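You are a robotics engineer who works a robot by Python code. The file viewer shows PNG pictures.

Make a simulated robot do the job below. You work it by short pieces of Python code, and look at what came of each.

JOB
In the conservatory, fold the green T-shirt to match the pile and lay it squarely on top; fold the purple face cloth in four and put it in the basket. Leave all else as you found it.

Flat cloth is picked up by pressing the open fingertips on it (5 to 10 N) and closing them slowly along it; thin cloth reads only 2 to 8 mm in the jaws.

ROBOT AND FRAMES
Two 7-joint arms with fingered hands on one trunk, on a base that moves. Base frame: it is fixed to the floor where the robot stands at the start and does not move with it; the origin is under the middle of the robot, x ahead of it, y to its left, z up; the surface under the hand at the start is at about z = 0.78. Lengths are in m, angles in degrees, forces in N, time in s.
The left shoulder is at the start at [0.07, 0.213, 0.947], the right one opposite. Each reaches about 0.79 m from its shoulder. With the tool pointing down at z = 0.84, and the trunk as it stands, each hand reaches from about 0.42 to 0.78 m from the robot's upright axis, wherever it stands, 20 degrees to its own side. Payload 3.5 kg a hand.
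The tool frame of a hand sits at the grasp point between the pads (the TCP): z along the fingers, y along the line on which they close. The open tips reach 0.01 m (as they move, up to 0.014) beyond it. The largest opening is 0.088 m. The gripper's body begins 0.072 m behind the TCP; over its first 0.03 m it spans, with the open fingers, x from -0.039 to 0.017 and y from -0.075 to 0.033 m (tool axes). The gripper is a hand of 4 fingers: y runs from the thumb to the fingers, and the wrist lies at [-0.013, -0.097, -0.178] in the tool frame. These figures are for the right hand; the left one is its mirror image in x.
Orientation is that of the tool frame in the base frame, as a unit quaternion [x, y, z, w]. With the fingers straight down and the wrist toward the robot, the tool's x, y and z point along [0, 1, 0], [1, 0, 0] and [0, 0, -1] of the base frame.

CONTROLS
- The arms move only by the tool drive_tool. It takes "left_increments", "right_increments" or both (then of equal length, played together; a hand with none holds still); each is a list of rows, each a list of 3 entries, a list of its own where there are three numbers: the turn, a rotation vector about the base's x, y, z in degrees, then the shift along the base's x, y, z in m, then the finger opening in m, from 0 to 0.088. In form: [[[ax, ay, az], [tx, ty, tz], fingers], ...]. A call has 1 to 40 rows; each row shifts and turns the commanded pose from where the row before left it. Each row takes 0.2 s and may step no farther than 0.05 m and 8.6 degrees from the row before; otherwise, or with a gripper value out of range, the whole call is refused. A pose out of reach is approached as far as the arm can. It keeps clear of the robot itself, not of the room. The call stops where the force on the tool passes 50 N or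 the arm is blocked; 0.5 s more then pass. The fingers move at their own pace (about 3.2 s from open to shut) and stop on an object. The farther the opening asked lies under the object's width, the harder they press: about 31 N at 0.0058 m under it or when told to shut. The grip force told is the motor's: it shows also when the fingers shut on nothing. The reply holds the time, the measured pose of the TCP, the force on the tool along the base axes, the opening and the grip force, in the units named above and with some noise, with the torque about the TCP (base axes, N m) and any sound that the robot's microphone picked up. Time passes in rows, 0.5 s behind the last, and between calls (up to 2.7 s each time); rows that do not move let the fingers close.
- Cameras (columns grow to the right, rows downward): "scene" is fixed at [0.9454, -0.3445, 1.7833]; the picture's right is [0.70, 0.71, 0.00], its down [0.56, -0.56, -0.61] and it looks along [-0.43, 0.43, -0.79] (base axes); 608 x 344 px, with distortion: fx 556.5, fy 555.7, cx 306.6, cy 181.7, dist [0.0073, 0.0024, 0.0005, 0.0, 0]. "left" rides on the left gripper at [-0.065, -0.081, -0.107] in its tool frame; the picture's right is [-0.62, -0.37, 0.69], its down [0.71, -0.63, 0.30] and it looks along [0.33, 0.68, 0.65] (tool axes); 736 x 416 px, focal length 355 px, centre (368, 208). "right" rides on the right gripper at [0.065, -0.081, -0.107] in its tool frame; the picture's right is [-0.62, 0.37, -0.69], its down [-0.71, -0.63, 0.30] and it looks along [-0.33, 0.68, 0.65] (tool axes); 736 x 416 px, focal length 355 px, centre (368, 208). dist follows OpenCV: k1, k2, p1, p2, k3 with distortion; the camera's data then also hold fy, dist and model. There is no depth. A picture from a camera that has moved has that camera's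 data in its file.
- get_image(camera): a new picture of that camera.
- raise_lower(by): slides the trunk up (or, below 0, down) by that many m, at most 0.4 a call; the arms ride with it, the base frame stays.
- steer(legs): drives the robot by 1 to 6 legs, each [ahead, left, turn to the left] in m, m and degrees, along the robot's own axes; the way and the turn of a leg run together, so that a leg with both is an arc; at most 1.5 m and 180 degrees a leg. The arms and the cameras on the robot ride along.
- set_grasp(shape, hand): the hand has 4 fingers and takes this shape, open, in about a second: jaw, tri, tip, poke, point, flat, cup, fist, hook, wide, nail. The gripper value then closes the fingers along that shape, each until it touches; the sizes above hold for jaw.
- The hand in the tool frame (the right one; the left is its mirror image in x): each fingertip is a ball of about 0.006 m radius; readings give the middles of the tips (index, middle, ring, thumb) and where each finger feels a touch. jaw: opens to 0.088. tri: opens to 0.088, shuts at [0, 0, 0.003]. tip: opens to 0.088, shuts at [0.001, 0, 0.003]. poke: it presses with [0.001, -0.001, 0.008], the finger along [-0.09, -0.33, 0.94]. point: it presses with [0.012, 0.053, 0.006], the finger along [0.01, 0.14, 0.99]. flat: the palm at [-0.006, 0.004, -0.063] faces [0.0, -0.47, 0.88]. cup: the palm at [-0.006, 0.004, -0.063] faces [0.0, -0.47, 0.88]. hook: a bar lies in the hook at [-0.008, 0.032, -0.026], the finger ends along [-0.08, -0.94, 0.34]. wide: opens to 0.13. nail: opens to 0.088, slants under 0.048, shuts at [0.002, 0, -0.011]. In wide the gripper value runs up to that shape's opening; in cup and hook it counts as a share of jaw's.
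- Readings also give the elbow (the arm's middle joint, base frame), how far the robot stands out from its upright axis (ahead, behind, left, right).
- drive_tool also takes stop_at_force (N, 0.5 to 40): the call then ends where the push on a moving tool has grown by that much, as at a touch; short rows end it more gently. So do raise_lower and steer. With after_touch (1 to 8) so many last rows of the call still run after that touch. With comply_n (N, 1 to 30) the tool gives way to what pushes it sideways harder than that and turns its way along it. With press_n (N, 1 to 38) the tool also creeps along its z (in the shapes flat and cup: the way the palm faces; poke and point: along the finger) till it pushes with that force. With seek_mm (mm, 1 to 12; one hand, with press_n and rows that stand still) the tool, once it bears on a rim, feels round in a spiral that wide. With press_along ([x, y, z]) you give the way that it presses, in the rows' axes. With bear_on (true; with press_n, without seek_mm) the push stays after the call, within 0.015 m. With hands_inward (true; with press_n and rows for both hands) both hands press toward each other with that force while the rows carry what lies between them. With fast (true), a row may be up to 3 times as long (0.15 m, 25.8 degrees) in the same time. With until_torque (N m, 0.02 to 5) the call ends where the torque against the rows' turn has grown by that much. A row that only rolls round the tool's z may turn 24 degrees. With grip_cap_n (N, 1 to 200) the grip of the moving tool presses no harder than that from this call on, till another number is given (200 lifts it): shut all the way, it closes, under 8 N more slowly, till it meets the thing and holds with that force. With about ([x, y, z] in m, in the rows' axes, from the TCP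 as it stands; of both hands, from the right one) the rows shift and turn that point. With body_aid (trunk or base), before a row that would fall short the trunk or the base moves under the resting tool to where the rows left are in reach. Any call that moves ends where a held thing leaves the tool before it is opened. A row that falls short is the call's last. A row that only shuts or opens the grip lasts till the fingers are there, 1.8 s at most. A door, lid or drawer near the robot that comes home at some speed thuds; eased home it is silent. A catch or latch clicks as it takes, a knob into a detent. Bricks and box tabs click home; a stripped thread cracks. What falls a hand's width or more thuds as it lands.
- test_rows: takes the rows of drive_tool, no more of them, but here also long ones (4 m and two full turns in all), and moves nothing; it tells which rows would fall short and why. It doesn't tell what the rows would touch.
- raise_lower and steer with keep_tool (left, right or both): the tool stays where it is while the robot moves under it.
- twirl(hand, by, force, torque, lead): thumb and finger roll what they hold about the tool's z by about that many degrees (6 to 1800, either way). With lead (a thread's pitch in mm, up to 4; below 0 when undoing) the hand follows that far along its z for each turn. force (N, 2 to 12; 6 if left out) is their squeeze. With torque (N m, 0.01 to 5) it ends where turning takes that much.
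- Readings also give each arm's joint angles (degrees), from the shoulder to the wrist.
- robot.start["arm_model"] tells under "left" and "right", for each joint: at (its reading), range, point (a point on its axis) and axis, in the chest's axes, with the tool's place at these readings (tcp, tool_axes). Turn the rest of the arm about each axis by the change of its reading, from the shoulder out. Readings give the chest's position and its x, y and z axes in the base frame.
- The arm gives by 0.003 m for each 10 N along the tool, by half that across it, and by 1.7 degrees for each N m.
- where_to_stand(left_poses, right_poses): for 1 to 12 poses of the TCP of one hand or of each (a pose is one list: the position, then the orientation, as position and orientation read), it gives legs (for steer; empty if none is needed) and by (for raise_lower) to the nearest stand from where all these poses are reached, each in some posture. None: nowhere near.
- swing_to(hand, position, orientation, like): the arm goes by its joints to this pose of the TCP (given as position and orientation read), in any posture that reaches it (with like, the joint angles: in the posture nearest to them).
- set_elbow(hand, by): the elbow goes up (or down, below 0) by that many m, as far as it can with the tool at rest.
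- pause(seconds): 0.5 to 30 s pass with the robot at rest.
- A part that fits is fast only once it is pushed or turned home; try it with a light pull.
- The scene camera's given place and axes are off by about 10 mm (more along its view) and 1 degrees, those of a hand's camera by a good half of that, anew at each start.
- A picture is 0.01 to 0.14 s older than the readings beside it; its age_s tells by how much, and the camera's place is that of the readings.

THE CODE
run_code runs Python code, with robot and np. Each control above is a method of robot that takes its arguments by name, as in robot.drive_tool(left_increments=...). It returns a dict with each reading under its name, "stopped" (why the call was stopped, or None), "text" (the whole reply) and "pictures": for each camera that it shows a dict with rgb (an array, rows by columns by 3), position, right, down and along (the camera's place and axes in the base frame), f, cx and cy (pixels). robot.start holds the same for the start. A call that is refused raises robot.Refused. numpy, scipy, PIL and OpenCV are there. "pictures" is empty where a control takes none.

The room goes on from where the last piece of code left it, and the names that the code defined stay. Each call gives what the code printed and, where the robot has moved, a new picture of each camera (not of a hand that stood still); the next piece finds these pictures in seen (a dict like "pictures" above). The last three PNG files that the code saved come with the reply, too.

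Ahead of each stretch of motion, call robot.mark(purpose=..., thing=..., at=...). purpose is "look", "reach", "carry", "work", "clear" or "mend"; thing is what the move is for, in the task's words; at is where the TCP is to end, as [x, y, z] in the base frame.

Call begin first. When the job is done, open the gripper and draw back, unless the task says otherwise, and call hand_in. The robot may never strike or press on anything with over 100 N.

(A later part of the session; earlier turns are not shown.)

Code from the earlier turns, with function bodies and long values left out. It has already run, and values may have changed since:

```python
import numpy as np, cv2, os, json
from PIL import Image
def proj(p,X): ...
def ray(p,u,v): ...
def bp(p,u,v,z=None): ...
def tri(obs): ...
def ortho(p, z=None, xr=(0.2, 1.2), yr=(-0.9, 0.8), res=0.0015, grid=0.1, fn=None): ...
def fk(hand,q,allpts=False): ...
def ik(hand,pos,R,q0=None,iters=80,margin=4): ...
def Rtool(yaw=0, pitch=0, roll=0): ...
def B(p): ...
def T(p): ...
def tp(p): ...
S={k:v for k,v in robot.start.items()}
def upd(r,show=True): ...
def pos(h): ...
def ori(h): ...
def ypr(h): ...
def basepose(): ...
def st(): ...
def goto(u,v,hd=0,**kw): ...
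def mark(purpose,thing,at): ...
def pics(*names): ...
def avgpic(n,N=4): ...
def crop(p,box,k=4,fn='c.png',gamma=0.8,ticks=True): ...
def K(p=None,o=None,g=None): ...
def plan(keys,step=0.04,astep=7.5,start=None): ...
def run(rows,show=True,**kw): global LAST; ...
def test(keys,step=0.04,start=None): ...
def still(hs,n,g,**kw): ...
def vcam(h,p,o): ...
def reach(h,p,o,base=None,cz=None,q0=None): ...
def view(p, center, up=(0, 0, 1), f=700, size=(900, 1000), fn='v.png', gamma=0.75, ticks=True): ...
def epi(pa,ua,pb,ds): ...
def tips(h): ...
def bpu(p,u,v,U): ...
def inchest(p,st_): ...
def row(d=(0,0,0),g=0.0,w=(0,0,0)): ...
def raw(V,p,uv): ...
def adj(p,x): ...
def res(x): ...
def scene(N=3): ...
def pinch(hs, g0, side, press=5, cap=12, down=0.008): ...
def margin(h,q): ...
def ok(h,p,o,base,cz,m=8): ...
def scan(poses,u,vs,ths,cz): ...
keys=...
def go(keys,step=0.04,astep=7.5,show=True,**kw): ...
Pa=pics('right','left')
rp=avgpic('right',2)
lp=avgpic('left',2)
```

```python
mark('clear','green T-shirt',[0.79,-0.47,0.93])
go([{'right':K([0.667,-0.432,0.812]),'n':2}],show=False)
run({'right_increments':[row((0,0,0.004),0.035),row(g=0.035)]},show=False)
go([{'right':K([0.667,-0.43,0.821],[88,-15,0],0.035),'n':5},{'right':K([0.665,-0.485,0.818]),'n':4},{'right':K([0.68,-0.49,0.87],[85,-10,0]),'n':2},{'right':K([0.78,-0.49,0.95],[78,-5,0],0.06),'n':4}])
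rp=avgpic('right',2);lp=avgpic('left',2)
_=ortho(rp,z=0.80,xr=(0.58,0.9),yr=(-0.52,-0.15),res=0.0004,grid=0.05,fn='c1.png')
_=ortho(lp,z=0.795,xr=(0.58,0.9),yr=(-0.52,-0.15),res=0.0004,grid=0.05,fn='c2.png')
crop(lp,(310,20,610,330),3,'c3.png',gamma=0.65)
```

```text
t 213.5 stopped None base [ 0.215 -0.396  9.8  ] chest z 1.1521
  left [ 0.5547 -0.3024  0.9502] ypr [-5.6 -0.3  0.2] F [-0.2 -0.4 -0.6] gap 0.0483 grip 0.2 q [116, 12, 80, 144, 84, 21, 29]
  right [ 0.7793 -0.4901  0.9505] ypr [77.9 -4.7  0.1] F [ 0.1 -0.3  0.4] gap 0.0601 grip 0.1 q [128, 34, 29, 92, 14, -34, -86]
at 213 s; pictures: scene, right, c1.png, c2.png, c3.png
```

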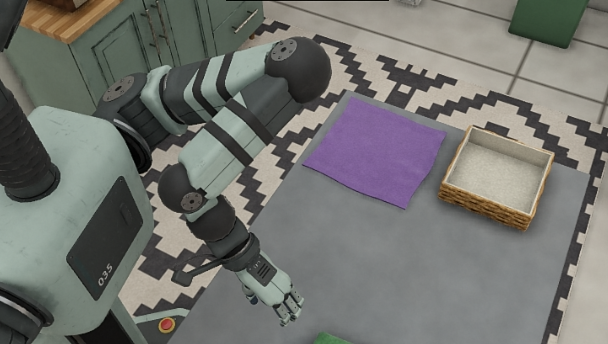

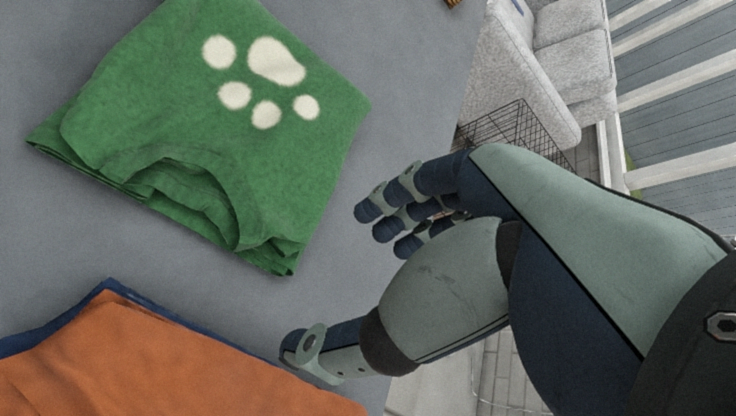

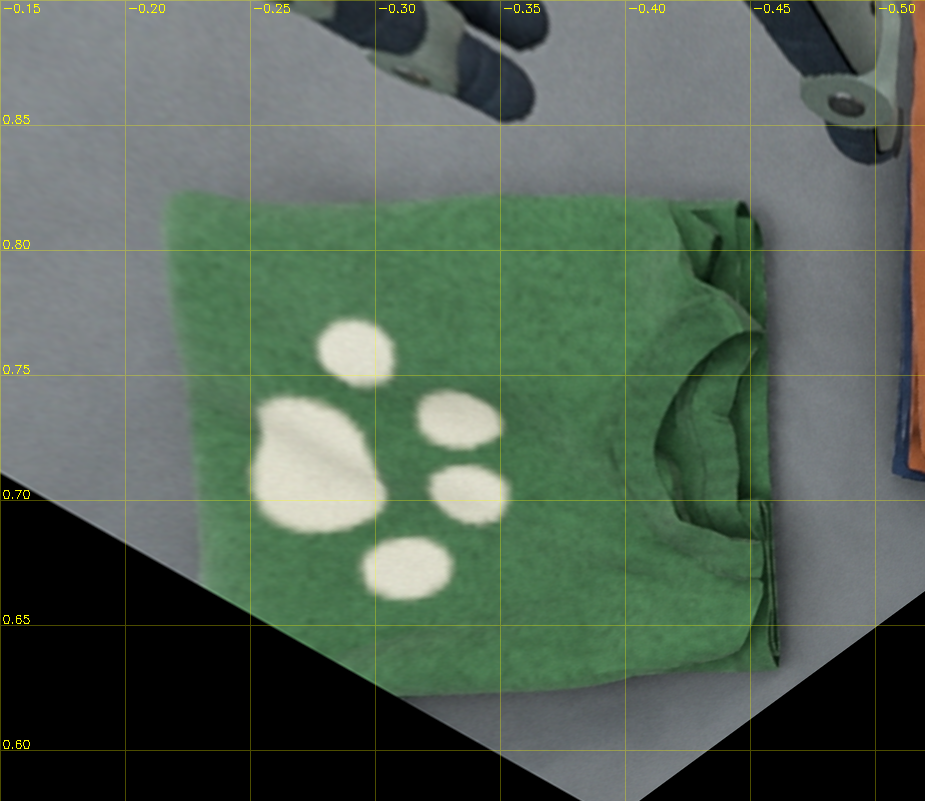

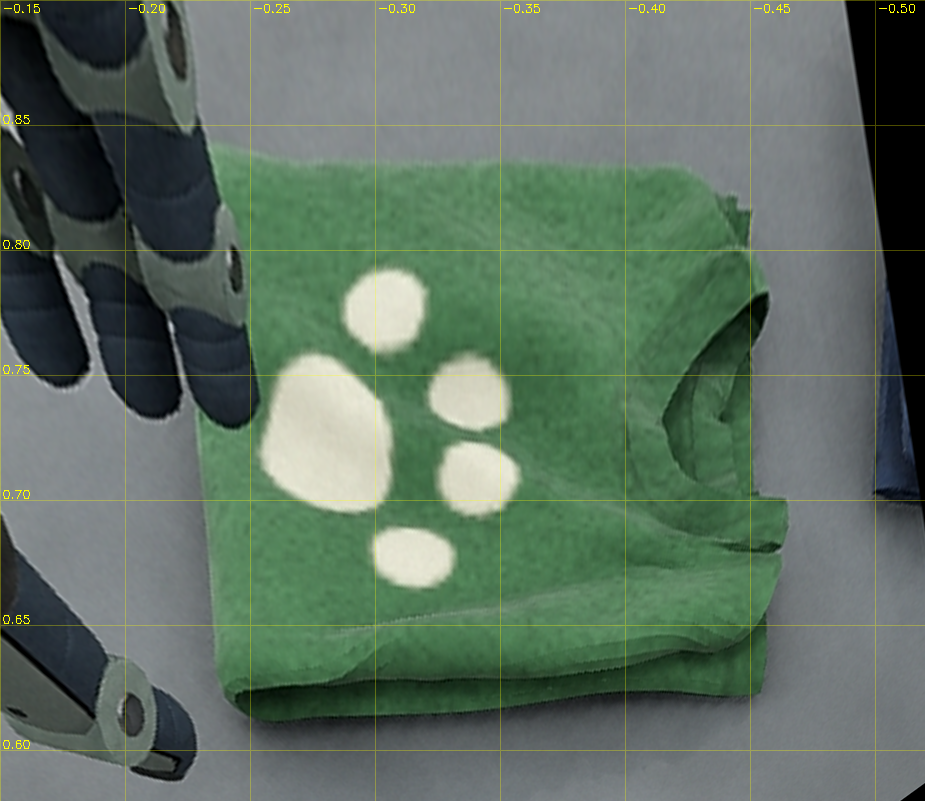

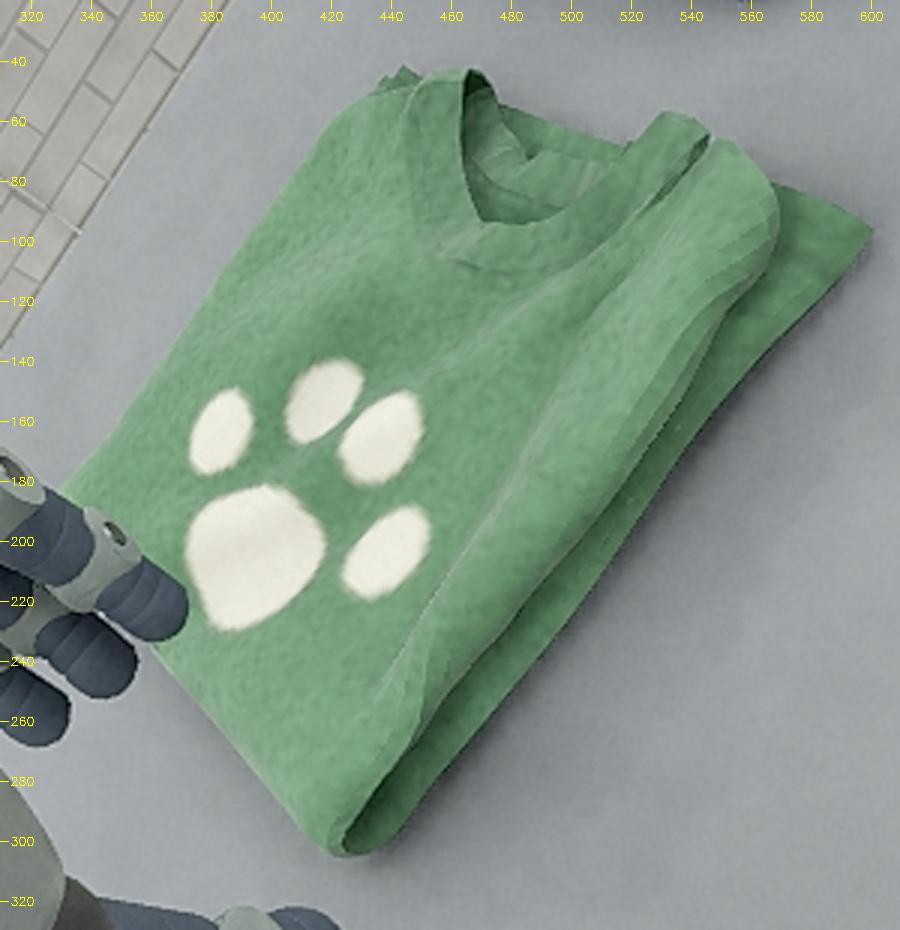

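```python
for nm,a,b in [('pad',(276,60),(395,205)),('toe1',(219,51),(438.5,203.5)),('toe2',(234,95),(436,166)),('toe4',(306,107),(383,163)),('neck far',(234,251),(466,43)),('hem near',(26,142),(600,96)),('hem far',(292,275),(444,42))]:
    X,e=tri([(rp,*a),(lp,*b)]);print(nm,X.round(3),np.round(e,4))
SEED={'left':[[95,30,50,85,30,0,-40],[90,10,60,110,60,30,40]],'right':[[95,25,50,70,10,-30,-95],[90,30,50,90,30,20,-30]]}
for cz in (1.15,1.22):
  for yw in (25,40):
    print(cz,yw)
    scan([('left',[0.645,-0.425,0.787],[yw,0,0]),('left',[0.655,-0.38,1.03],[yw,0,0]),('right',[0.80,-0.435,0.79],[85,0,0]),('right',[0.80,-0.38,1.03],[85,0,0])],0.2,np.arange(-0.52,-0.38,0.04),(0,10,20),cz)
```

```text
pad [ 0.71  -0.285  0.809] [0.0021 0.0021]
toe1 [ 0.672 -0.316  0.803] [0.001 0.001]
toe2 [ 0.702 -0.341  0.802] [0. 0.]
toe4 [ 0.755 -0.308  0.814] [0.0008 0.0008]
neck far [ 0.768 -0.454  0.805] [0.0024 0.0024]
hem near [ 0.63  -0.457  0.785] [0.0004 0.0004]
hem far [ 0.82  -0.448  0.794] [0.0033 0.0033]
1.15 25
  th 0 -0.52:++-- -0.48:++++ -0.44:++++ -0.40:-+++
  th 10 -0.52:++++ -0.48:++++ -0.44:-+++ -0.40:-+++
  th 20 -0.52:++++ -0.48:-+++ -0.44:-+++ -0.40:+-++
1.15 40
  th 0 -0.52:++-- -0.48:++++ -0.44:-+++ -0.40:-+++
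  th 10 -0.52:++++ -0.48:-+++ -0.44:-+++ -0.40:--++
  th 20 -0.52:-+++ -0.48:-+++ -0.44:--++ -0.40:--++
1.22 25
  th 0 -0.52:++-- -0.48:++-+ -0.44:++-+ -0.40:-+-+
  th 10 -0.52:++++ -0.48:++++ -0.44:++++ -0.40:++++
  th 20 -0.52:++++ -0.48:++++ -0.44:++++ -0.40:+-++
1.22 40
  th 0 -0.52:++-- -0.48:++-+ -0.44:-+-+ -0.40:-+-+
  th 10 -0.52:++++ -0.48:-+++ -0.44:-+++ -0.40:+-++
  th 20 -0.52:-+++ -0.48:+-++ -0.44:+-++ -0.40:--++
at 213 s; pictures: none, as the robot has not moved
```

```python
mark('reach','green T-shirt',[0.80,-0.433,0.83])
goto(0.19,-0.495,5)
rp=avgpic('right',2);lp=avgpic('left',2)
PILE_R,PILE_L=rp,lp
a=ortho(rp,z=0.818,xr=(0.64,1.0),yr=(-0.78,-0.44),res=0.0006,grid=0.05)
b=ortho(lp,z=0.815,xr=(0.64,1.0),yr=(-0.78,-0.44),res=0.0006,grid=0.05)
Image.fromarray(np.hstack([a,b])).save('c1.png')
```

```text
t 215.3 stopped None base [ 0.189 -0.493  5.1  ] chest z 1.152
  left [ 0.5374 -0.4308  0.95  ] ypr [-10.5  -0.3   0.2] F [-0.3 -0.1 -0.3] gap 0.0483 grip 0.0 q [116, 12, 80, 144, 84, 21, 29]
  right [ 0.7456 -0.6362  0.9501] ypr [73.1 -4.8  0.1] F [-0.1 -0.3  0.3] gap 0.0602 grip 0.0 q [128, 34, 29, 92, 14, -34, -86]
at 215 s; pictures: scene, right, left, c1.png
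```

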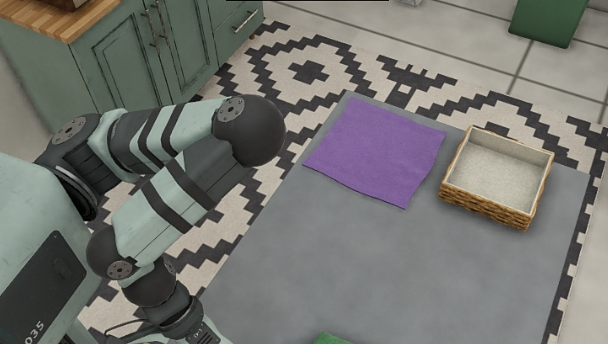

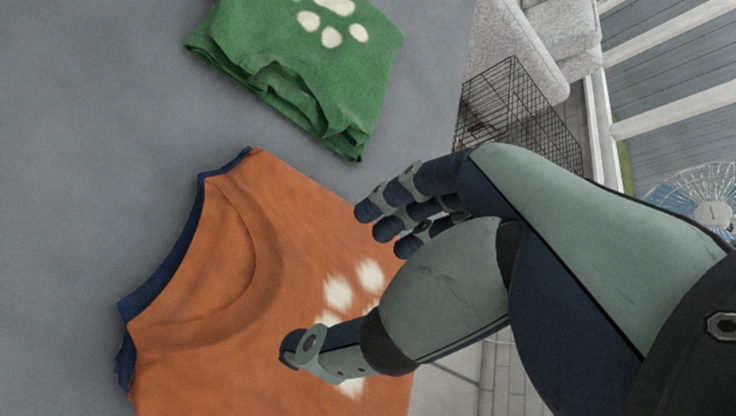

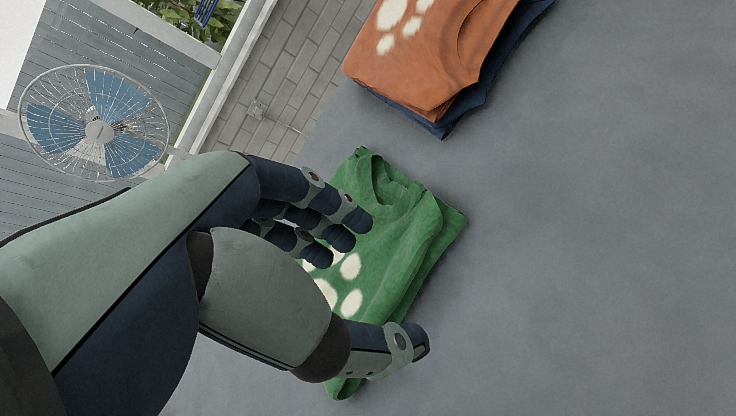

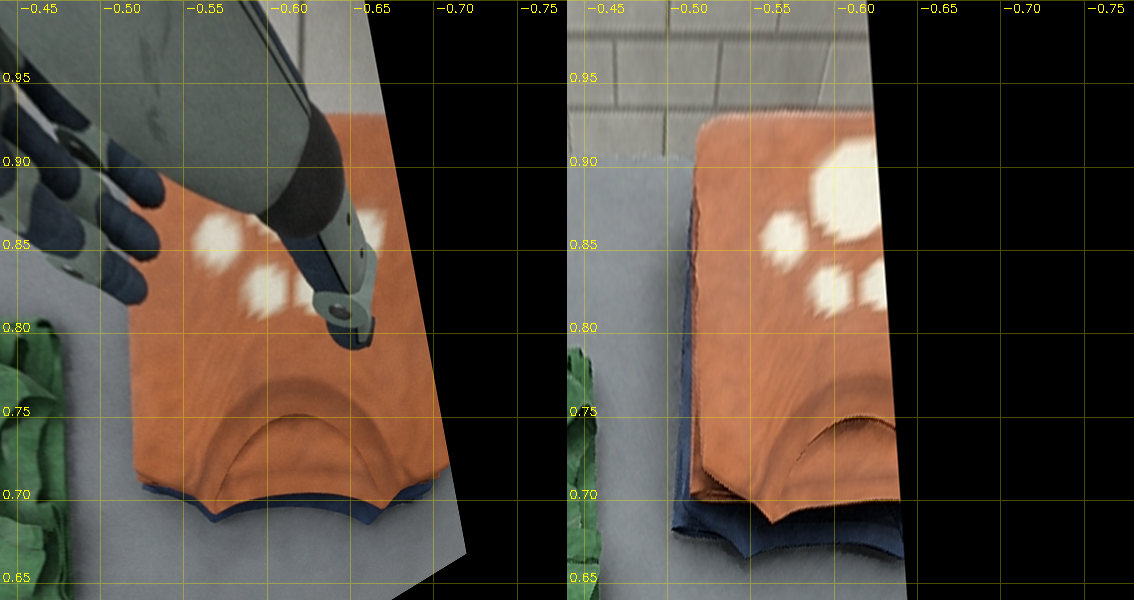

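```python
for nm,a,b in [('hem near',(184,44),(468,222)),('hem far',(360,161),(362,146)),('pile neck',(206,178),(479,82)),('pile corner',(251,148),(437,122)),('pile toe',(370,273),(384,44))]:
    X,e=tri([(rp,*a),(lp,*b)]);print(nm,X.round(3),np.round(e,4))
keys=[{'left':K([0.62,-0.43,0.89],[18,0,0],0.052),'right':K([0.79,-0.50,0.90],[85,0,0],0.055)},
      {'left':K([0.643,-0.424,0.835],[28,0,0]),'right':K([0.797,-0.433,0.835],[88,0,0]),'step':0.03}]
go(keys)
rp=avgpic('right',2);lp=avgpic('left',2)
a=ortho(lp,z=0.79,xr=(0.58,0.74),yr=(-0.5,-0.35),res=0.0003,grid=0.025)
b=ortho(rp,z=0.795,xr=(0.72,0.88),yr=(-0.5,-0.35),res=0.0003,grid=0.025)
Image.fromarray(np.hstack([a[:530],b[:530]])).save('c1.png')
print(tips('left').round(3),tips('right').round(3))
```

```text
hem near [ 0.629 -0.454  0.784] [0.0011 0.0011]
hem far [ 0.82  -0.449  0.792] [0.0039 0.0039]
pile neck [ 0.693 -0.564  0.808] [0.0017 0.0017]
pile corner [ 0.713 -0.517  0.804] [0.0002 0.0002]
pile toe [ 0.854 -0.569  0.818] [0.0003 0.0003]
t 218.2 stopped None base [ 0.189 -0.493  5.1  ] chest z 1.1519
  left [ 0.6436 -0.4235  0.8356] ypr [27.8  0.   0.3] F [-0.1 -0.1 -0.4] gap 0.0512 grip 0.1 q [111, -11, 49, 106, 69, 17, 48]
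  right [ 0.7966 -0.4322  0.8351] ypr [87.9  0.   0.1] F [-0.2 -0.2  0.4] gap 0.0559 grip 0.1 q [94, 1, 39, 46, 4, -44, -86]
[[ 0.674 -0.413  0.833]
 [ 0.667 -0.401  0.833]
 [ 0.662 -0.388  0.836]
 [ 0.614 -0.439  0.833]] [[ 0.793 -0.398  0.831]
 [ 0.807 -0.398  0.832]
 [ 0.82  -0.399  0.835]
 [ 0.795 -0.466  0.832]]
at 218 s; pictures: scene, right, left, c1.png
```

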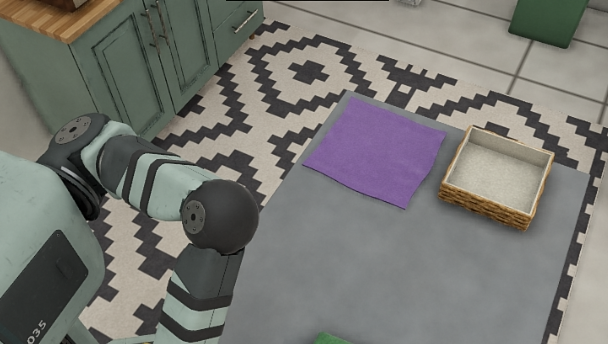

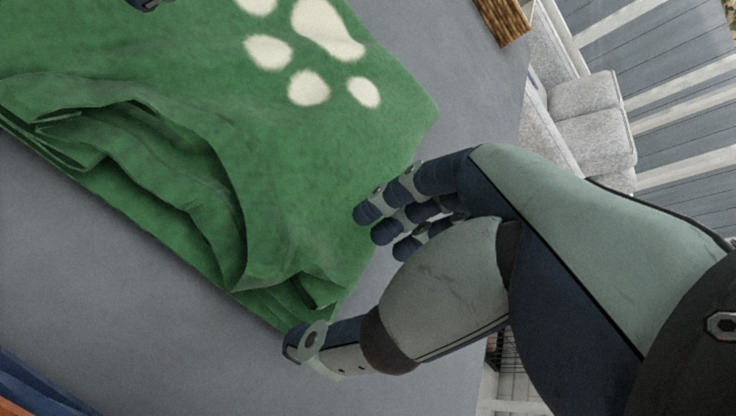

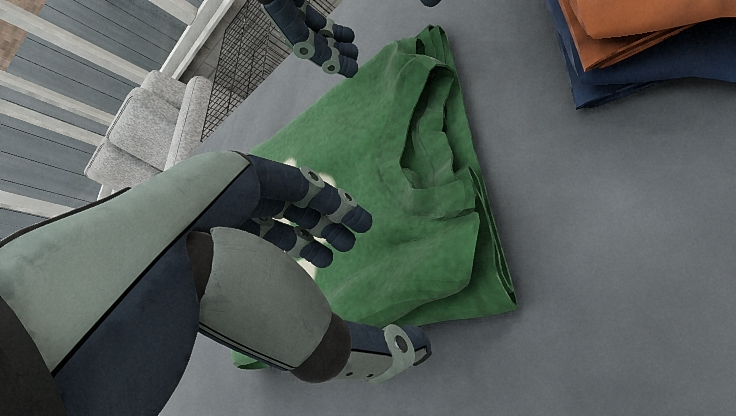

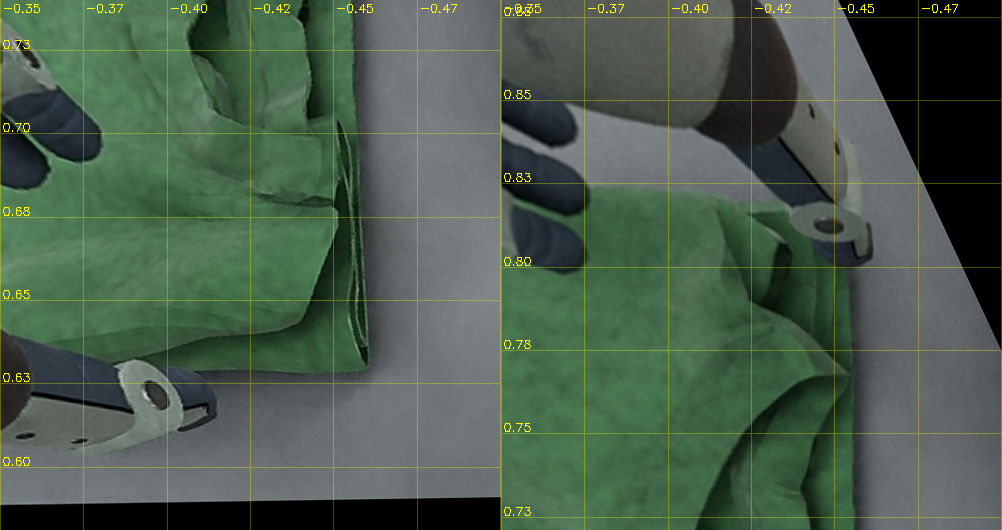

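```python
go([{'left':K([0.644,-0.422,0.801],[28,0,0],0.052),'right':K([0.791,-0.429,0.807],[88,0,0],0.062),'n':3}],show=False)
def pinch2(g0,side,press=6,cap=15,down=0.008):
    rows={};n=int(np.ceil((max(g0.values())-0.015)/0.005))
    for h in g0:
        y=ori(h)[:,1].copy(); y[2]=0; y/=np.linalg.norm(y); s=side[h]
        gs=np.linspace(g0[h],0.015,n+1)
        rr=[row((0,0,-down),g0[h])]+[row(g=g0[h])]*4
        for i in range(n): rr.append(row(s*y*(gs[i]-gs[i+1])/2,gs[i+1]))
        rr+=[row(s*y*0.002,0.0)]*3+[row(g=0.0)]*2
        rows[h+'_increments']=rr
    r=run(rows,press_n=press,grip_cap_n=cap)
    for h in g0: print(h,S[h+'_fingertips'])
pinch2({'left':0.052,'right':0.062},{'left':1,'right':1})
pl,pr=pos('left'),pos('right')
Pa=pics('right','left');Image.fromarray(np.vstack([Pa['right']['rgb'],Pa['left']['rgb']])).save('c1.png')
mark('carry','green T-shirt',[0.755,-0.675,0.84])
go([{'left':K(pl+[0,0.012,0.06]),'right':K(pr+[0,0.012,0.06]),'n':4}])
```

```text
t 223.9 stopped None base [ 0.189 -0.493  5.1  ] chest z 1.152
  left [ 0.6649 -0.4116  0.7932] ypr [28.2  0.3 -0.4] F [-1.6 -1.1  6.4] gap 0.0125 grip 15.1 q [105, -11, 42, 98, 63, 21, 42]
  right [ 0.7928 -0.3999  0.8001] ypr [88.3  0.4 -0.3] F [-0.8 -0.6  5.9] gap 0.0 grip 15.3 q [85, -6, 38, 31, 2, -47, -85]
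left [[-0.005, 0.0113, 0.0028], [0.0094, 0.0113, 0.0023], [0.0229, 0.0085, 0.0013], [-0.0011, -0.0046, 0.0001]]
right [[0.0043, 0.0016, 0.003], [-0.0094, 0.0036, 0.0038], [-0.0229, -0.0011, 0.0006], [-0.0002, -0.0103, 0.004]]
t 225.5 stopped None base [ 0.189 -0.493  5.1  ] chest z 1.1518
  left [ 0.6652 -0.3978  0.8507] ypr [28.3  0.  -0.4] F [ 0.   0.  -0.6] gap 0.0104 grip 15.1 q [114, -6, 47, 106, 64, 16, 42]
  right [ 0.7924 -0.3877  0.8574] ypr [88.3  0.2 -0.1] F [-0.2 -0.   0.2] gap 0.0 grip 15.1 q [95, -5, 40, 41, 4, -45, -81]
at 226 s; pictures: scene, right, left, c1.png
```

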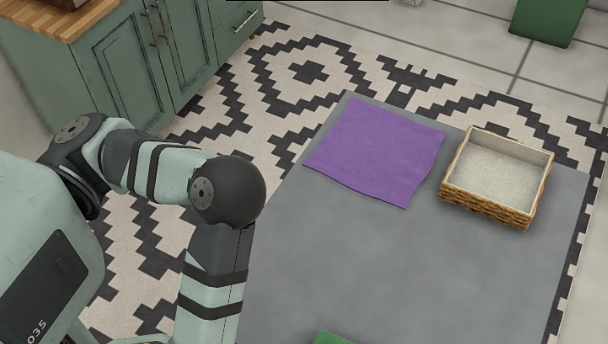

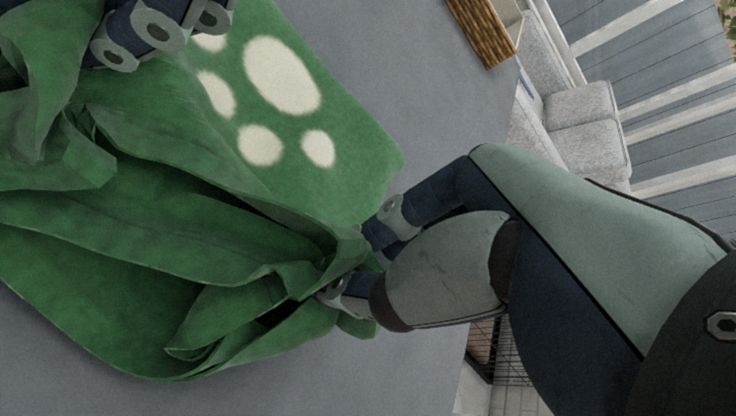

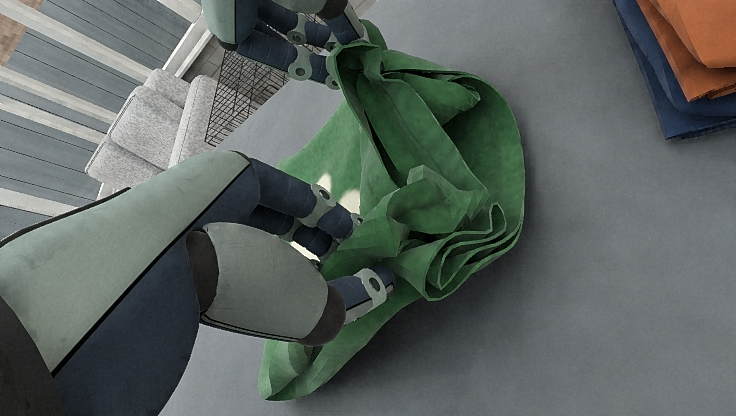

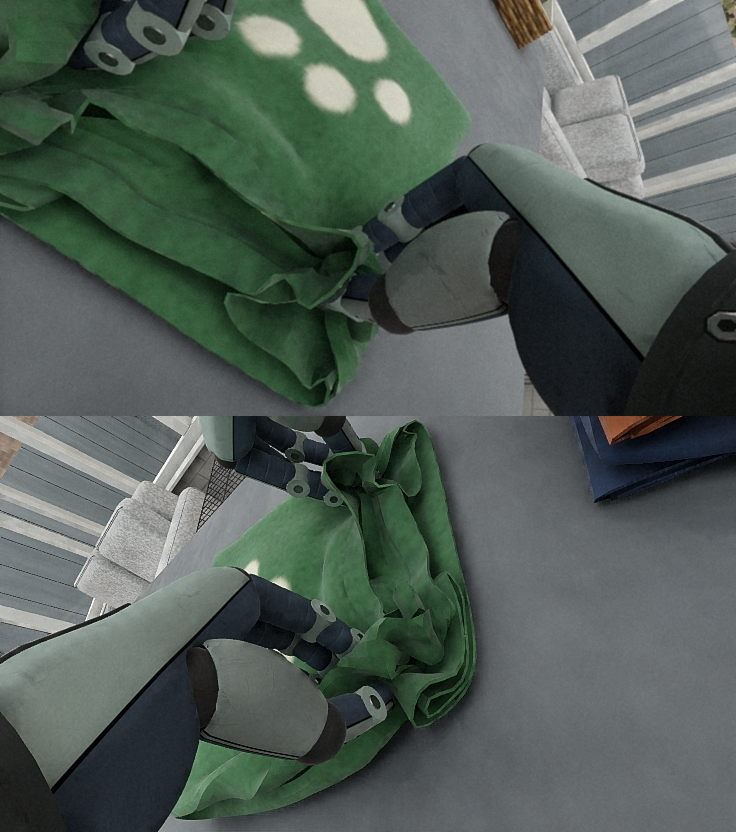

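```python
go([{'left':K([0.668,-0.385,0.95]),'right':K([0.795,-0.375,0.956]),'n':4},{'left':K([0.675,-0.40,1.04],[22,0,0]),'right':K([0.802,-0.40,1.046],[82,0,0]),'n':4}])
```

```text
t 229.9 stopped None base [ 0.189 -0.493  5.1  ] chest z 1.1516
  left [ 0.6752 -0.4005  1.0392] ypr [21.8 -0.3  0.3] F [-0.  -0.1 -0.7] gap 0.0104 grip 15.3 q [139, 5, 59, 109, 68, -6, 24]
  right [ 0.8017 -0.3999  1.0461] ypr [82.1  0.1 -0. ] F [-0.3  0.2  0. ] gap 0.0 grip 14.8 q [117, 0, 43, 50, 10, -54, -69]
at 230 s; pictures: scene, right, left
```

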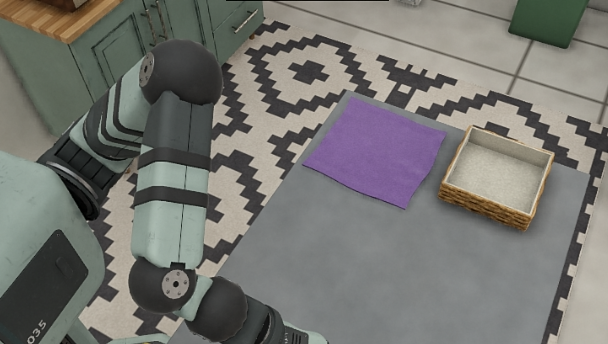

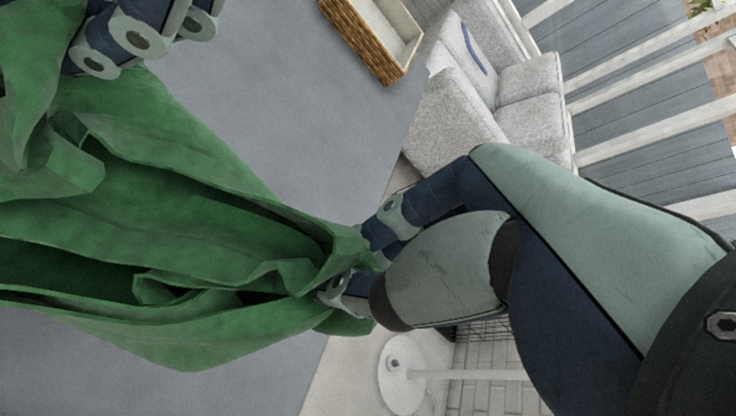

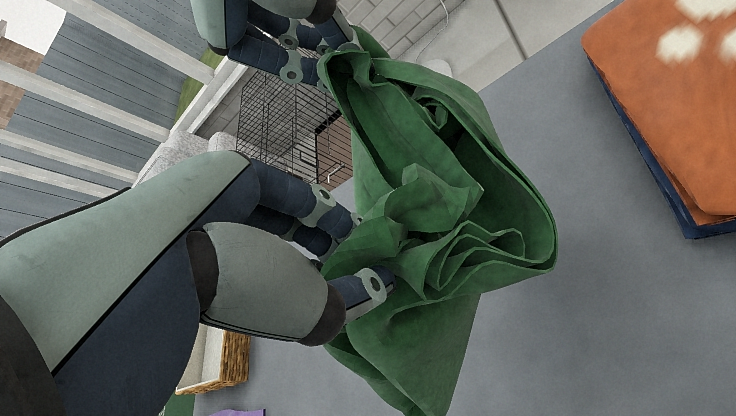

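```python
goto(0.205,-0.485,-9)
def pair(c,ang,d=0.133,dz=0.006,pitch=(0,0),yoff=0):
    # ang: direction from the left pinch to the right one; yaws follow it
    e=np.array([np.cos(np.radians(ang)),np.sin(np.radians(ang)),0]);c=np.array(c,float)
    rot=ang-5.2
    return {'left':K(c-e*d/2,[28+rot+yoff,pitch[0],0]),'right':K(c+e*d/2+[0,0,dz],[88+rot,pitch[1],0])}
pl,pr=pos('left'),pos('right');c0=(pl+pr)/2;a0=np.degrees(np.arctan2(*(pr-pl)[[1,0]]));print(c0,a0)
swing=[pair([0.80,-0.575,1.04],-35),pair([0.87,-0.61,1.04],-65,pitch=(5,5),yoff=4),pair([0.925,-0.619,1.035],-87,pitch=(12,12),yoff=8)]
lay=[pair([0.925,-0.619,1.005],-87,pitch=(12,12),yoff=8),pair([0.88,-0.619,0.975],-87,pitch=(8,8),yoff=6),pair([0.825,-0.619,0.938],-87,pitch=(4,4),yoff=3),pair([0.775,-0.619,0.885],-87),pair([0.753,-0.619,0.84],-87)]
test(swing+lay)
```

```text
t 232.4 stopped None base [ 0.206 -0.488 -8.8  ] chest z 1.1515
  left [ 0.7001 -0.5134  1.0389] ypr [7.8 0.1 0.3] F [-0.  -0.4 -0.8] gap 0.0102 grip 15.6 q [140, 5, 59, 109, 68, -6, 24]
  right [ 0.8218 -0.544   1.0461] ypr [67.6 -0.   0. ] F [-0.1 -0.1  0.3] gap 0.0 grip 15.0 q [118, 0, 43, 50, 10, -54, -69]
[ 0.76098262 -0.52865597  1.0425    ] -14.111281187793633
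21 rows: every row is in reach
left fingertips at the last pose, as now bent (base frame): [[0.885, -0.315, 0.837], [0.894, -0.304, 0.838], [0.902, -0.293, 0.84], [0.876, -0.301, 0.84]]
right fingertips at the last pose, as now bent (base frame): [[0.927, -0.422, 0.843], [0.931, -0.434, 0.843], [0.931, -0.45, 0.846], [0.918, -0.429, 0.843]]
at 233 s; pictures: scene, right, left
```

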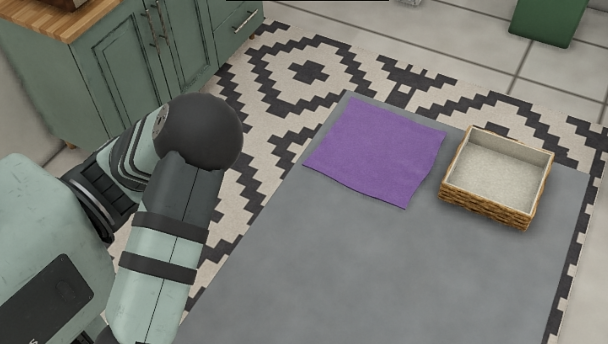

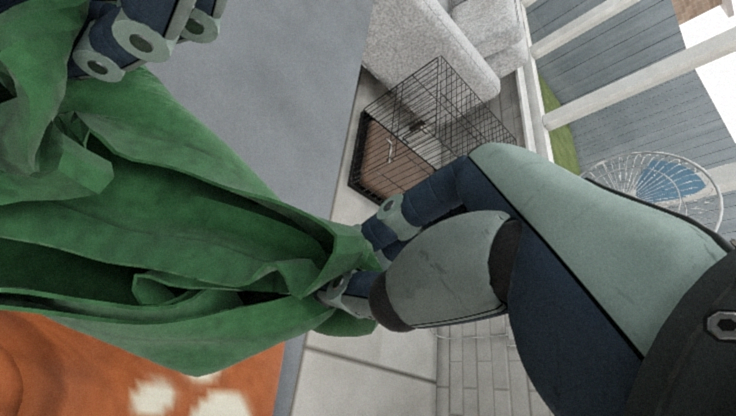

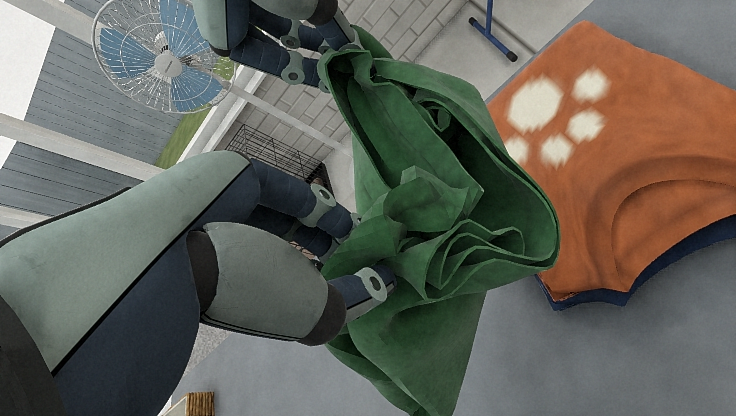

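```python
lpp=avgpic('left',2)
_=ortho(lpp,z=0.816,xr=(0.64,1.0),yr=(-0.78,-0.44),res=0.0006,grid=0.05,fn='c1.png')
go(swing,step=0.03,astep=6)
upd(robot.pause(seconds=0.6),False)
rp=avgpic('right',2);lp=avgpic('left',2)
```

```text
t 237.7 stopped None base [ 0.206 -0.488 -8.8  ] chest z 1.1516
  left [ 0.9219 -0.5526  1.0351] ypr [-55.9  12.   -0. ] F [ 0.2 -0.4 -0.5] gap 0.0099 grip 15.0 q [111, 9, 45, 46, 10, -35, -60]
  right [ 0.9281 -0.6847  1.0409] ypr [-4.1 12.1  0.1] F [-0.5  0.3 -0.2] gap 0.0 grip 15.5 q [116, 1, 41, 50, 34, -10, -29]
at 239 s; pictures: scene, right, left, c1.png
```

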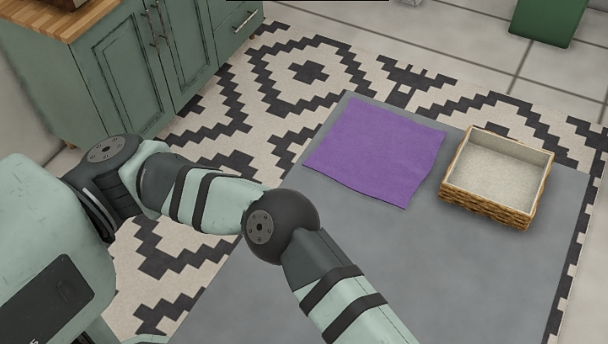

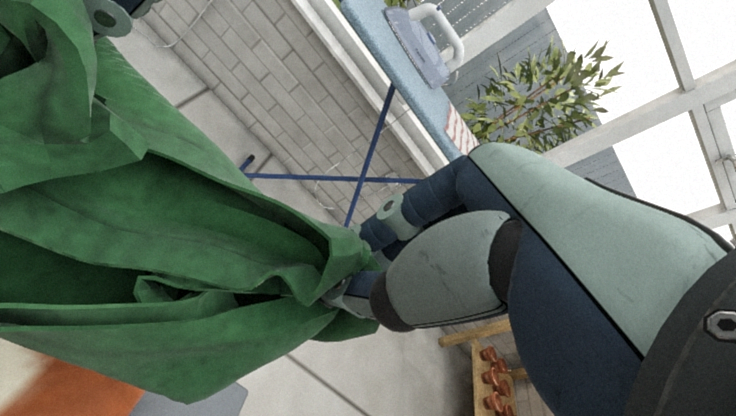

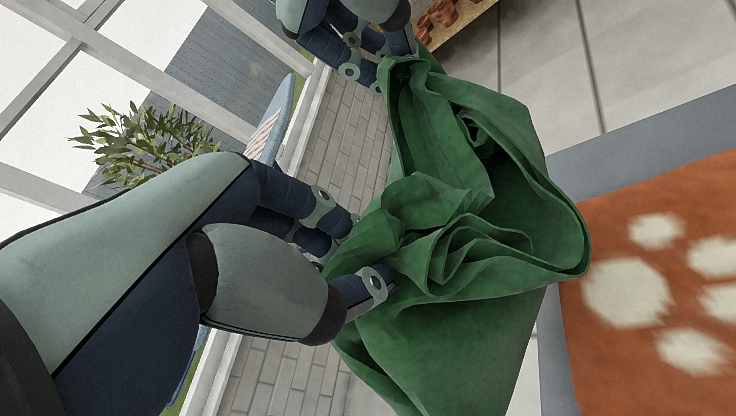

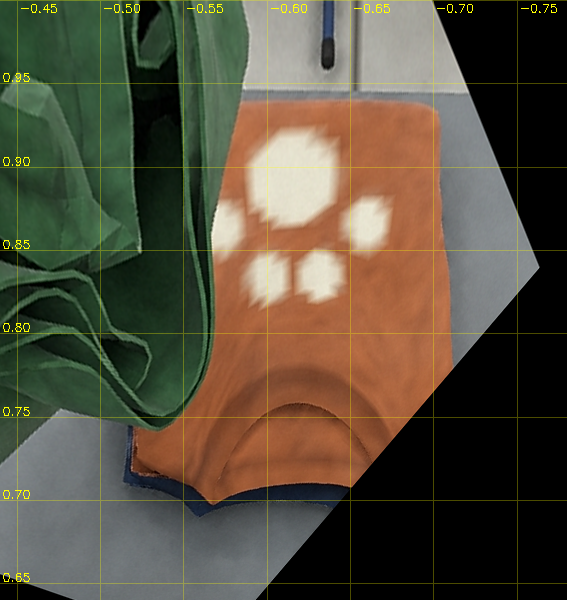

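```python
for z in (0.84,0.855,0.87):
    print(z,[bp(lp,*a,z).round(3) for a in [(545,290),(505,415),(545,155),(527,107)]],[bp(rp,*a,z).round(3) for a in [(188,402),(247,388),(10,335)]])
print([bp(lp,*a,0.815).round(3) for a in [(558,285),(573,415),(577,203),(735,150)]],[bp(rp,*a,0.815).round(3) for a in [(145,392),(127,415)]])
```

```text
0.84 [array([ 0.947, -0.612,  0.84 ]), array([ 0.985, -0.518,  0.84 ]), array([ 0.936, -0.748,  0.84 ]), array([ 0.95 , -0.823,  0.84 ])] [array([ 0.925, -0.722,  0.84 ]), array([ 0.955, -0.761,  0.84 ]), array([ 0.911, -0.608,  0.84 ])]
0.855 [array([ 0.94 , -0.606,  0.855]), array([ 0.976, -0.517,  0.855]), array([ 0.929, -0.735,  0.855]), array([ 0.943, -0.806,  0.855])] [array([ 0.921, -0.716,  0.855]), array([ 0.948, -0.754,  0.855]), array([ 0.907, -0.608,  0.855])]
0.87 [array([ 0.932, -0.601,  0.87 ]), array([ 0.967, -0.516,  0.87 ]), array([ 0.923, -0.722,  0.87 ]), array([ 0.935, -0.789,  0.87 ])] [array([ 0.916, -0.71 ,  0.87 ]), array([ 0.942, -0.746,  0.87 ]), array([ 0.903, -0.608,  0.87 ])]
[array([ 0.947, -0.625,  0.815]), array([ 0.946, -0.525,  0.815]), array([ 0.922, -0.7  ,  0.815]), array([ 0.814, -0.707,  0.815])] [array([ 0.926, -0.698,  0.815]), array([ 0.909, -0.697,  0.815])]
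at 239 s; pictures: none, as the robot has not moved
```

```python
lay=[pair([0.915,-0.619,1.005],-87,pitch=(12,12),yoff=8),pair([0.875,-0.619,0.973],-87,pitch=(8,8),yoff=6),pair([0.825,-0.619,0.938],-87,pitch=(4,4),yoff=3),pair([0.782,-0.619,0.895],-87)]
go(lay,step=0.022)
rp=avgpic('right',2);lp=avgpic('left',2)
```

```text
t 242.4 stopped None base [ 0.206 -0.488 -8.8  ] chest z 1.1521
  left [ 0.7777 -0.5525  0.8951] ypr [-64.    0.1  -0. ] F [-0.2 -0.2 -0.4] gap 0.0085 grip 15.6 q [113, 15, 42, 85, 13, -11, -64]
  right [ 0.7857 -0.6857  0.9012] ypr [-4.3 -0.1 -0.4] F [0.1 0.4 0.1] gap 0.0 grip 15.5 q [116, 15, 43, 91, 38, 10, -19]
at 242 s; pictures: scene, right, left
```

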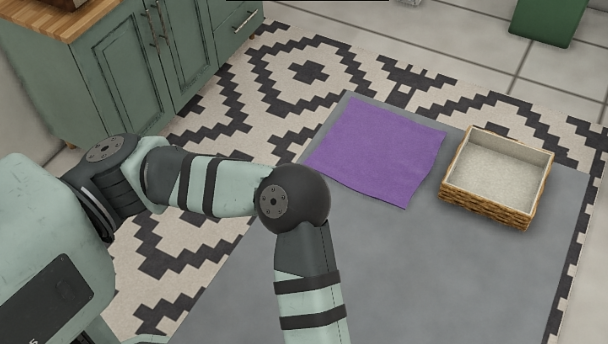

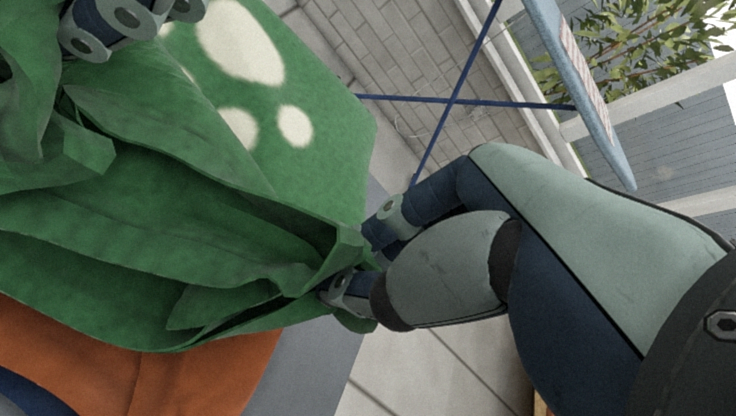

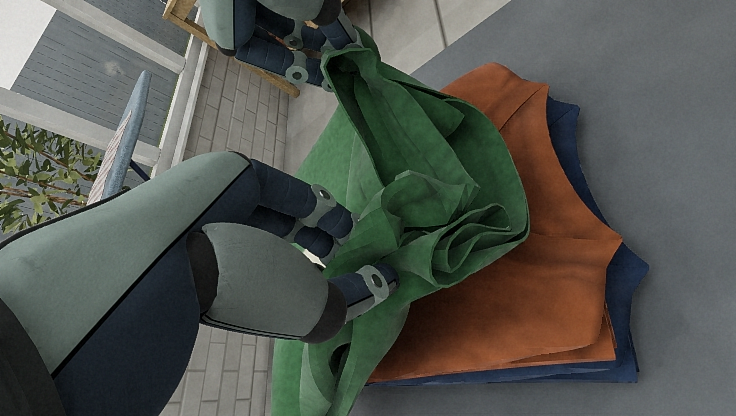

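```python
for z in (0.825,0.835,0.845):
    print(z,[bp(rp,*a,z).round(3) for a in [(377,122),(262,0),(363,220)]],[bp(lp,*a,z).round(3) for a in [(347,415),(368,380),(272,415),(275,345),(300,170)]])
print('pile',[bp(lp,*a,0.81).round(3) for a in [(368,381),(615,360),(622,240),(549,85),(492,62)]],[bp(rp,*a,0.815).round(3) for a in [(283,330),(240,415)]])
print('pad',bp(rp,240,40,0.845).round(3),bp(rp,295,125,0.845).round(3))
```

```text
0.825 [array([ 0.979, -0.689,  0.825]), array([ 0.965, -0.559,  0.825]), array([ 0.88 , -0.72 ,  0.825])] [array([ 0.873, -0.499,  0.825]), array([ 0.853, -0.518,  0.825]), array([ 0.958, -0.501,  0.825]), array([ 0.96 , -0.552,  0.825]), array([ 0.935, -0.718,  0.825])]
0.835 [array([ 0.964, -0.685,  0.835]), array([ 0.951, -0.562,  0.835]), array([ 0.871, -0.714,  0.835])] [array([ 0.862, -0.5  ,  0.835]), array([ 0.843, -0.517,  0.835]), array([ 0.943, -0.501,  0.835]), array([ 0.945, -0.55 ,  0.835]), array([ 0.92 , -0.706,  0.835])]
0.845 [array([ 0.949, -0.681,  0.845]), array([ 0.937, -0.565,  0.845]), array([ 0.861, -0.708,  0.845])] [array([ 0.852, -0.5  ,  0.845]), array([ 0.834, -0.517,  0.845]), array([ 0.927, -0.502,  0.845]), array([ 0.929, -0.547,  0.845]), array([ 0.906, -0.694,  0.845])]
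pile [array([ 0.868, -0.518,  0.81 ]), array([ 0.721, -0.517,  0.81 ]), array([ 0.701, -0.565,  0.81 ]), array([ 0.705, -0.667,  0.81 ]), array([ 0.731, -0.711,  0.81 ])] [array([ 0.781, -0.708,  0.815]), array([ 0.735, -0.709,  0.815])]
pad [ 0.894 -0.577  0.845] [ 0.877 -0.633  0.845]
at 242 s; pictures: none, as the robot has not moved
```

```python
go([pair([0.757,-0.624,0.872],-93,d=0.131),pair([0.748,-0.622,0.842],-93,d=0.129)],step=0.012)
rp=avgpic('right',2);lp=avgpic('left',2)
```

```text
t 245.0 stopped None base [ 0.206 -0.488 -8.8  ] chest z 1.1511
  left [ 0.751  -0.5576  0.8427] ypr [-70.2  -0.1   0. ] F [-0.1  0.4  1.3] gap 0.0084 grip 15.0 q [107, 14, 40, 86, 8, -9, -70]
  right [ 0.7449 -0.6859  0.8476] ypr [-10.    0.    0.3] F [-0.1  0.   2. ] gap 0.0 grip 15.0 q [112, 16, 42, 99, 40, 22, -9]
at 245 s; pictures: scene, right, left
```

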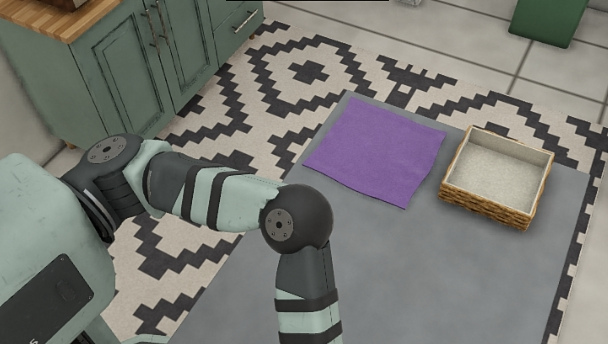

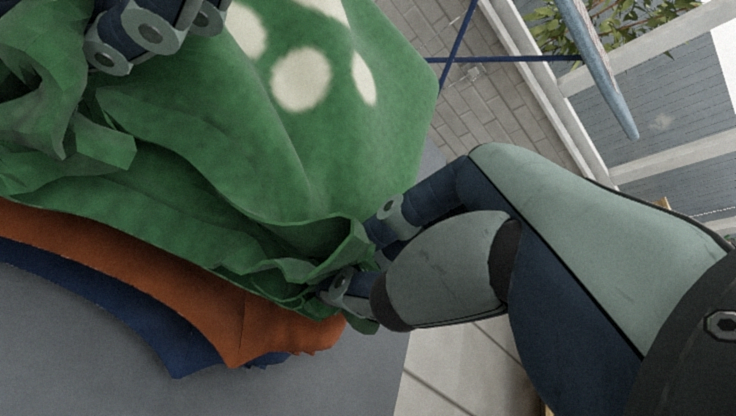

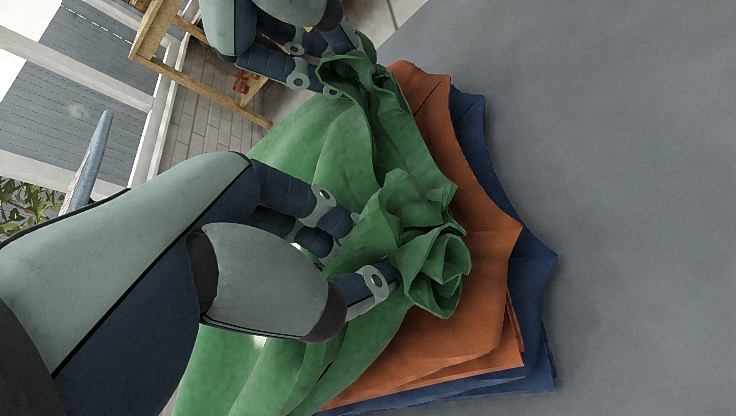

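```python
for z in (0.83,0.84,0.85):
    print(z,[bp(rp,*a,z).round(3) for a in [(438,88),(375,0),(420,170)]],[bp(lp,*a,z).round(3) for a in [(318,412),(365,370),(410,310),(175,410),(205,325),(275,130)]])
print('pile',[bp(lp,*a,0.812).round(3) for a in [(522,367),(521,226),(450,75),(405,60)]],[bp(rp,*a,0.815).round(3) for a in [(232,368),(340,345)]])
crop(lp,(280,30,580,416),3,'c1.png',gamma=0.7);crop(rp,(0,0,460,400),2,'c2.png',gamma=0.7)
```

```text
0.83 [array([ 0.952, -0.718,  0.83 ]), array([ 0.962, -0.634,  0.83 ]), array([ 0.851, -0.72 ,  0.83 ])] [array([ 0.809, -0.515,  0.83 ]), array([ 0.776, -0.527,  0.83 ]), array([ 0.747, -0.544,  0.83 ]), array([ 0.977, -0.538,  0.83 ]), array([ 0.94 , -0.591,  0.83 ]), array([ 0.845, -0.725,  0.83 ])]
0.84 [array([ 0.93 , -0.709,  0.84 ]), array([ 0.939, -0.632,  0.84 ]), array([ 0.837, -0.711,  0.84 ])] [array([ 0.797, -0.514,  0.84 ]), array([ 0.767, -0.525,  0.84 ]), array([ 0.74, -0.54,  0.84]), array([ 0.951, -0.536,  0.84 ]), array([ 0.917, -0.584,  0.84 ]), array([ 0.83 , -0.706,  0.84 ])]
0.85 [array([ 0.907, -0.7  ,  0.85 ]), array([ 0.916, -0.63 ,  0.85 ]), array([ 0.823, -0.702,  0.85 ])] [array([ 0.785, -0.513,  0.85 ]), array([ 0.757, -0.523,  0.85 ]), array([ 0.733, -0.537,  0.85 ]), array([ 0.924, -0.533,  0.85 ]), array([ 0.894, -0.577,  0.85 ]), array([ 0.814, -0.688,  0.85 ])]
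pile [array([ 0.717, -0.516,  0.812]), array([ 0.698, -0.565,  0.812]), array([ 0.701, -0.663,  0.812]), array([ 0.724, -0.702,  0.812])] [array([ 0.7  , -0.665,  0.815]), array([ 0.728, -0.71 ,  0.815])]
at 245 s; pictures: c1.png, c2.png
```

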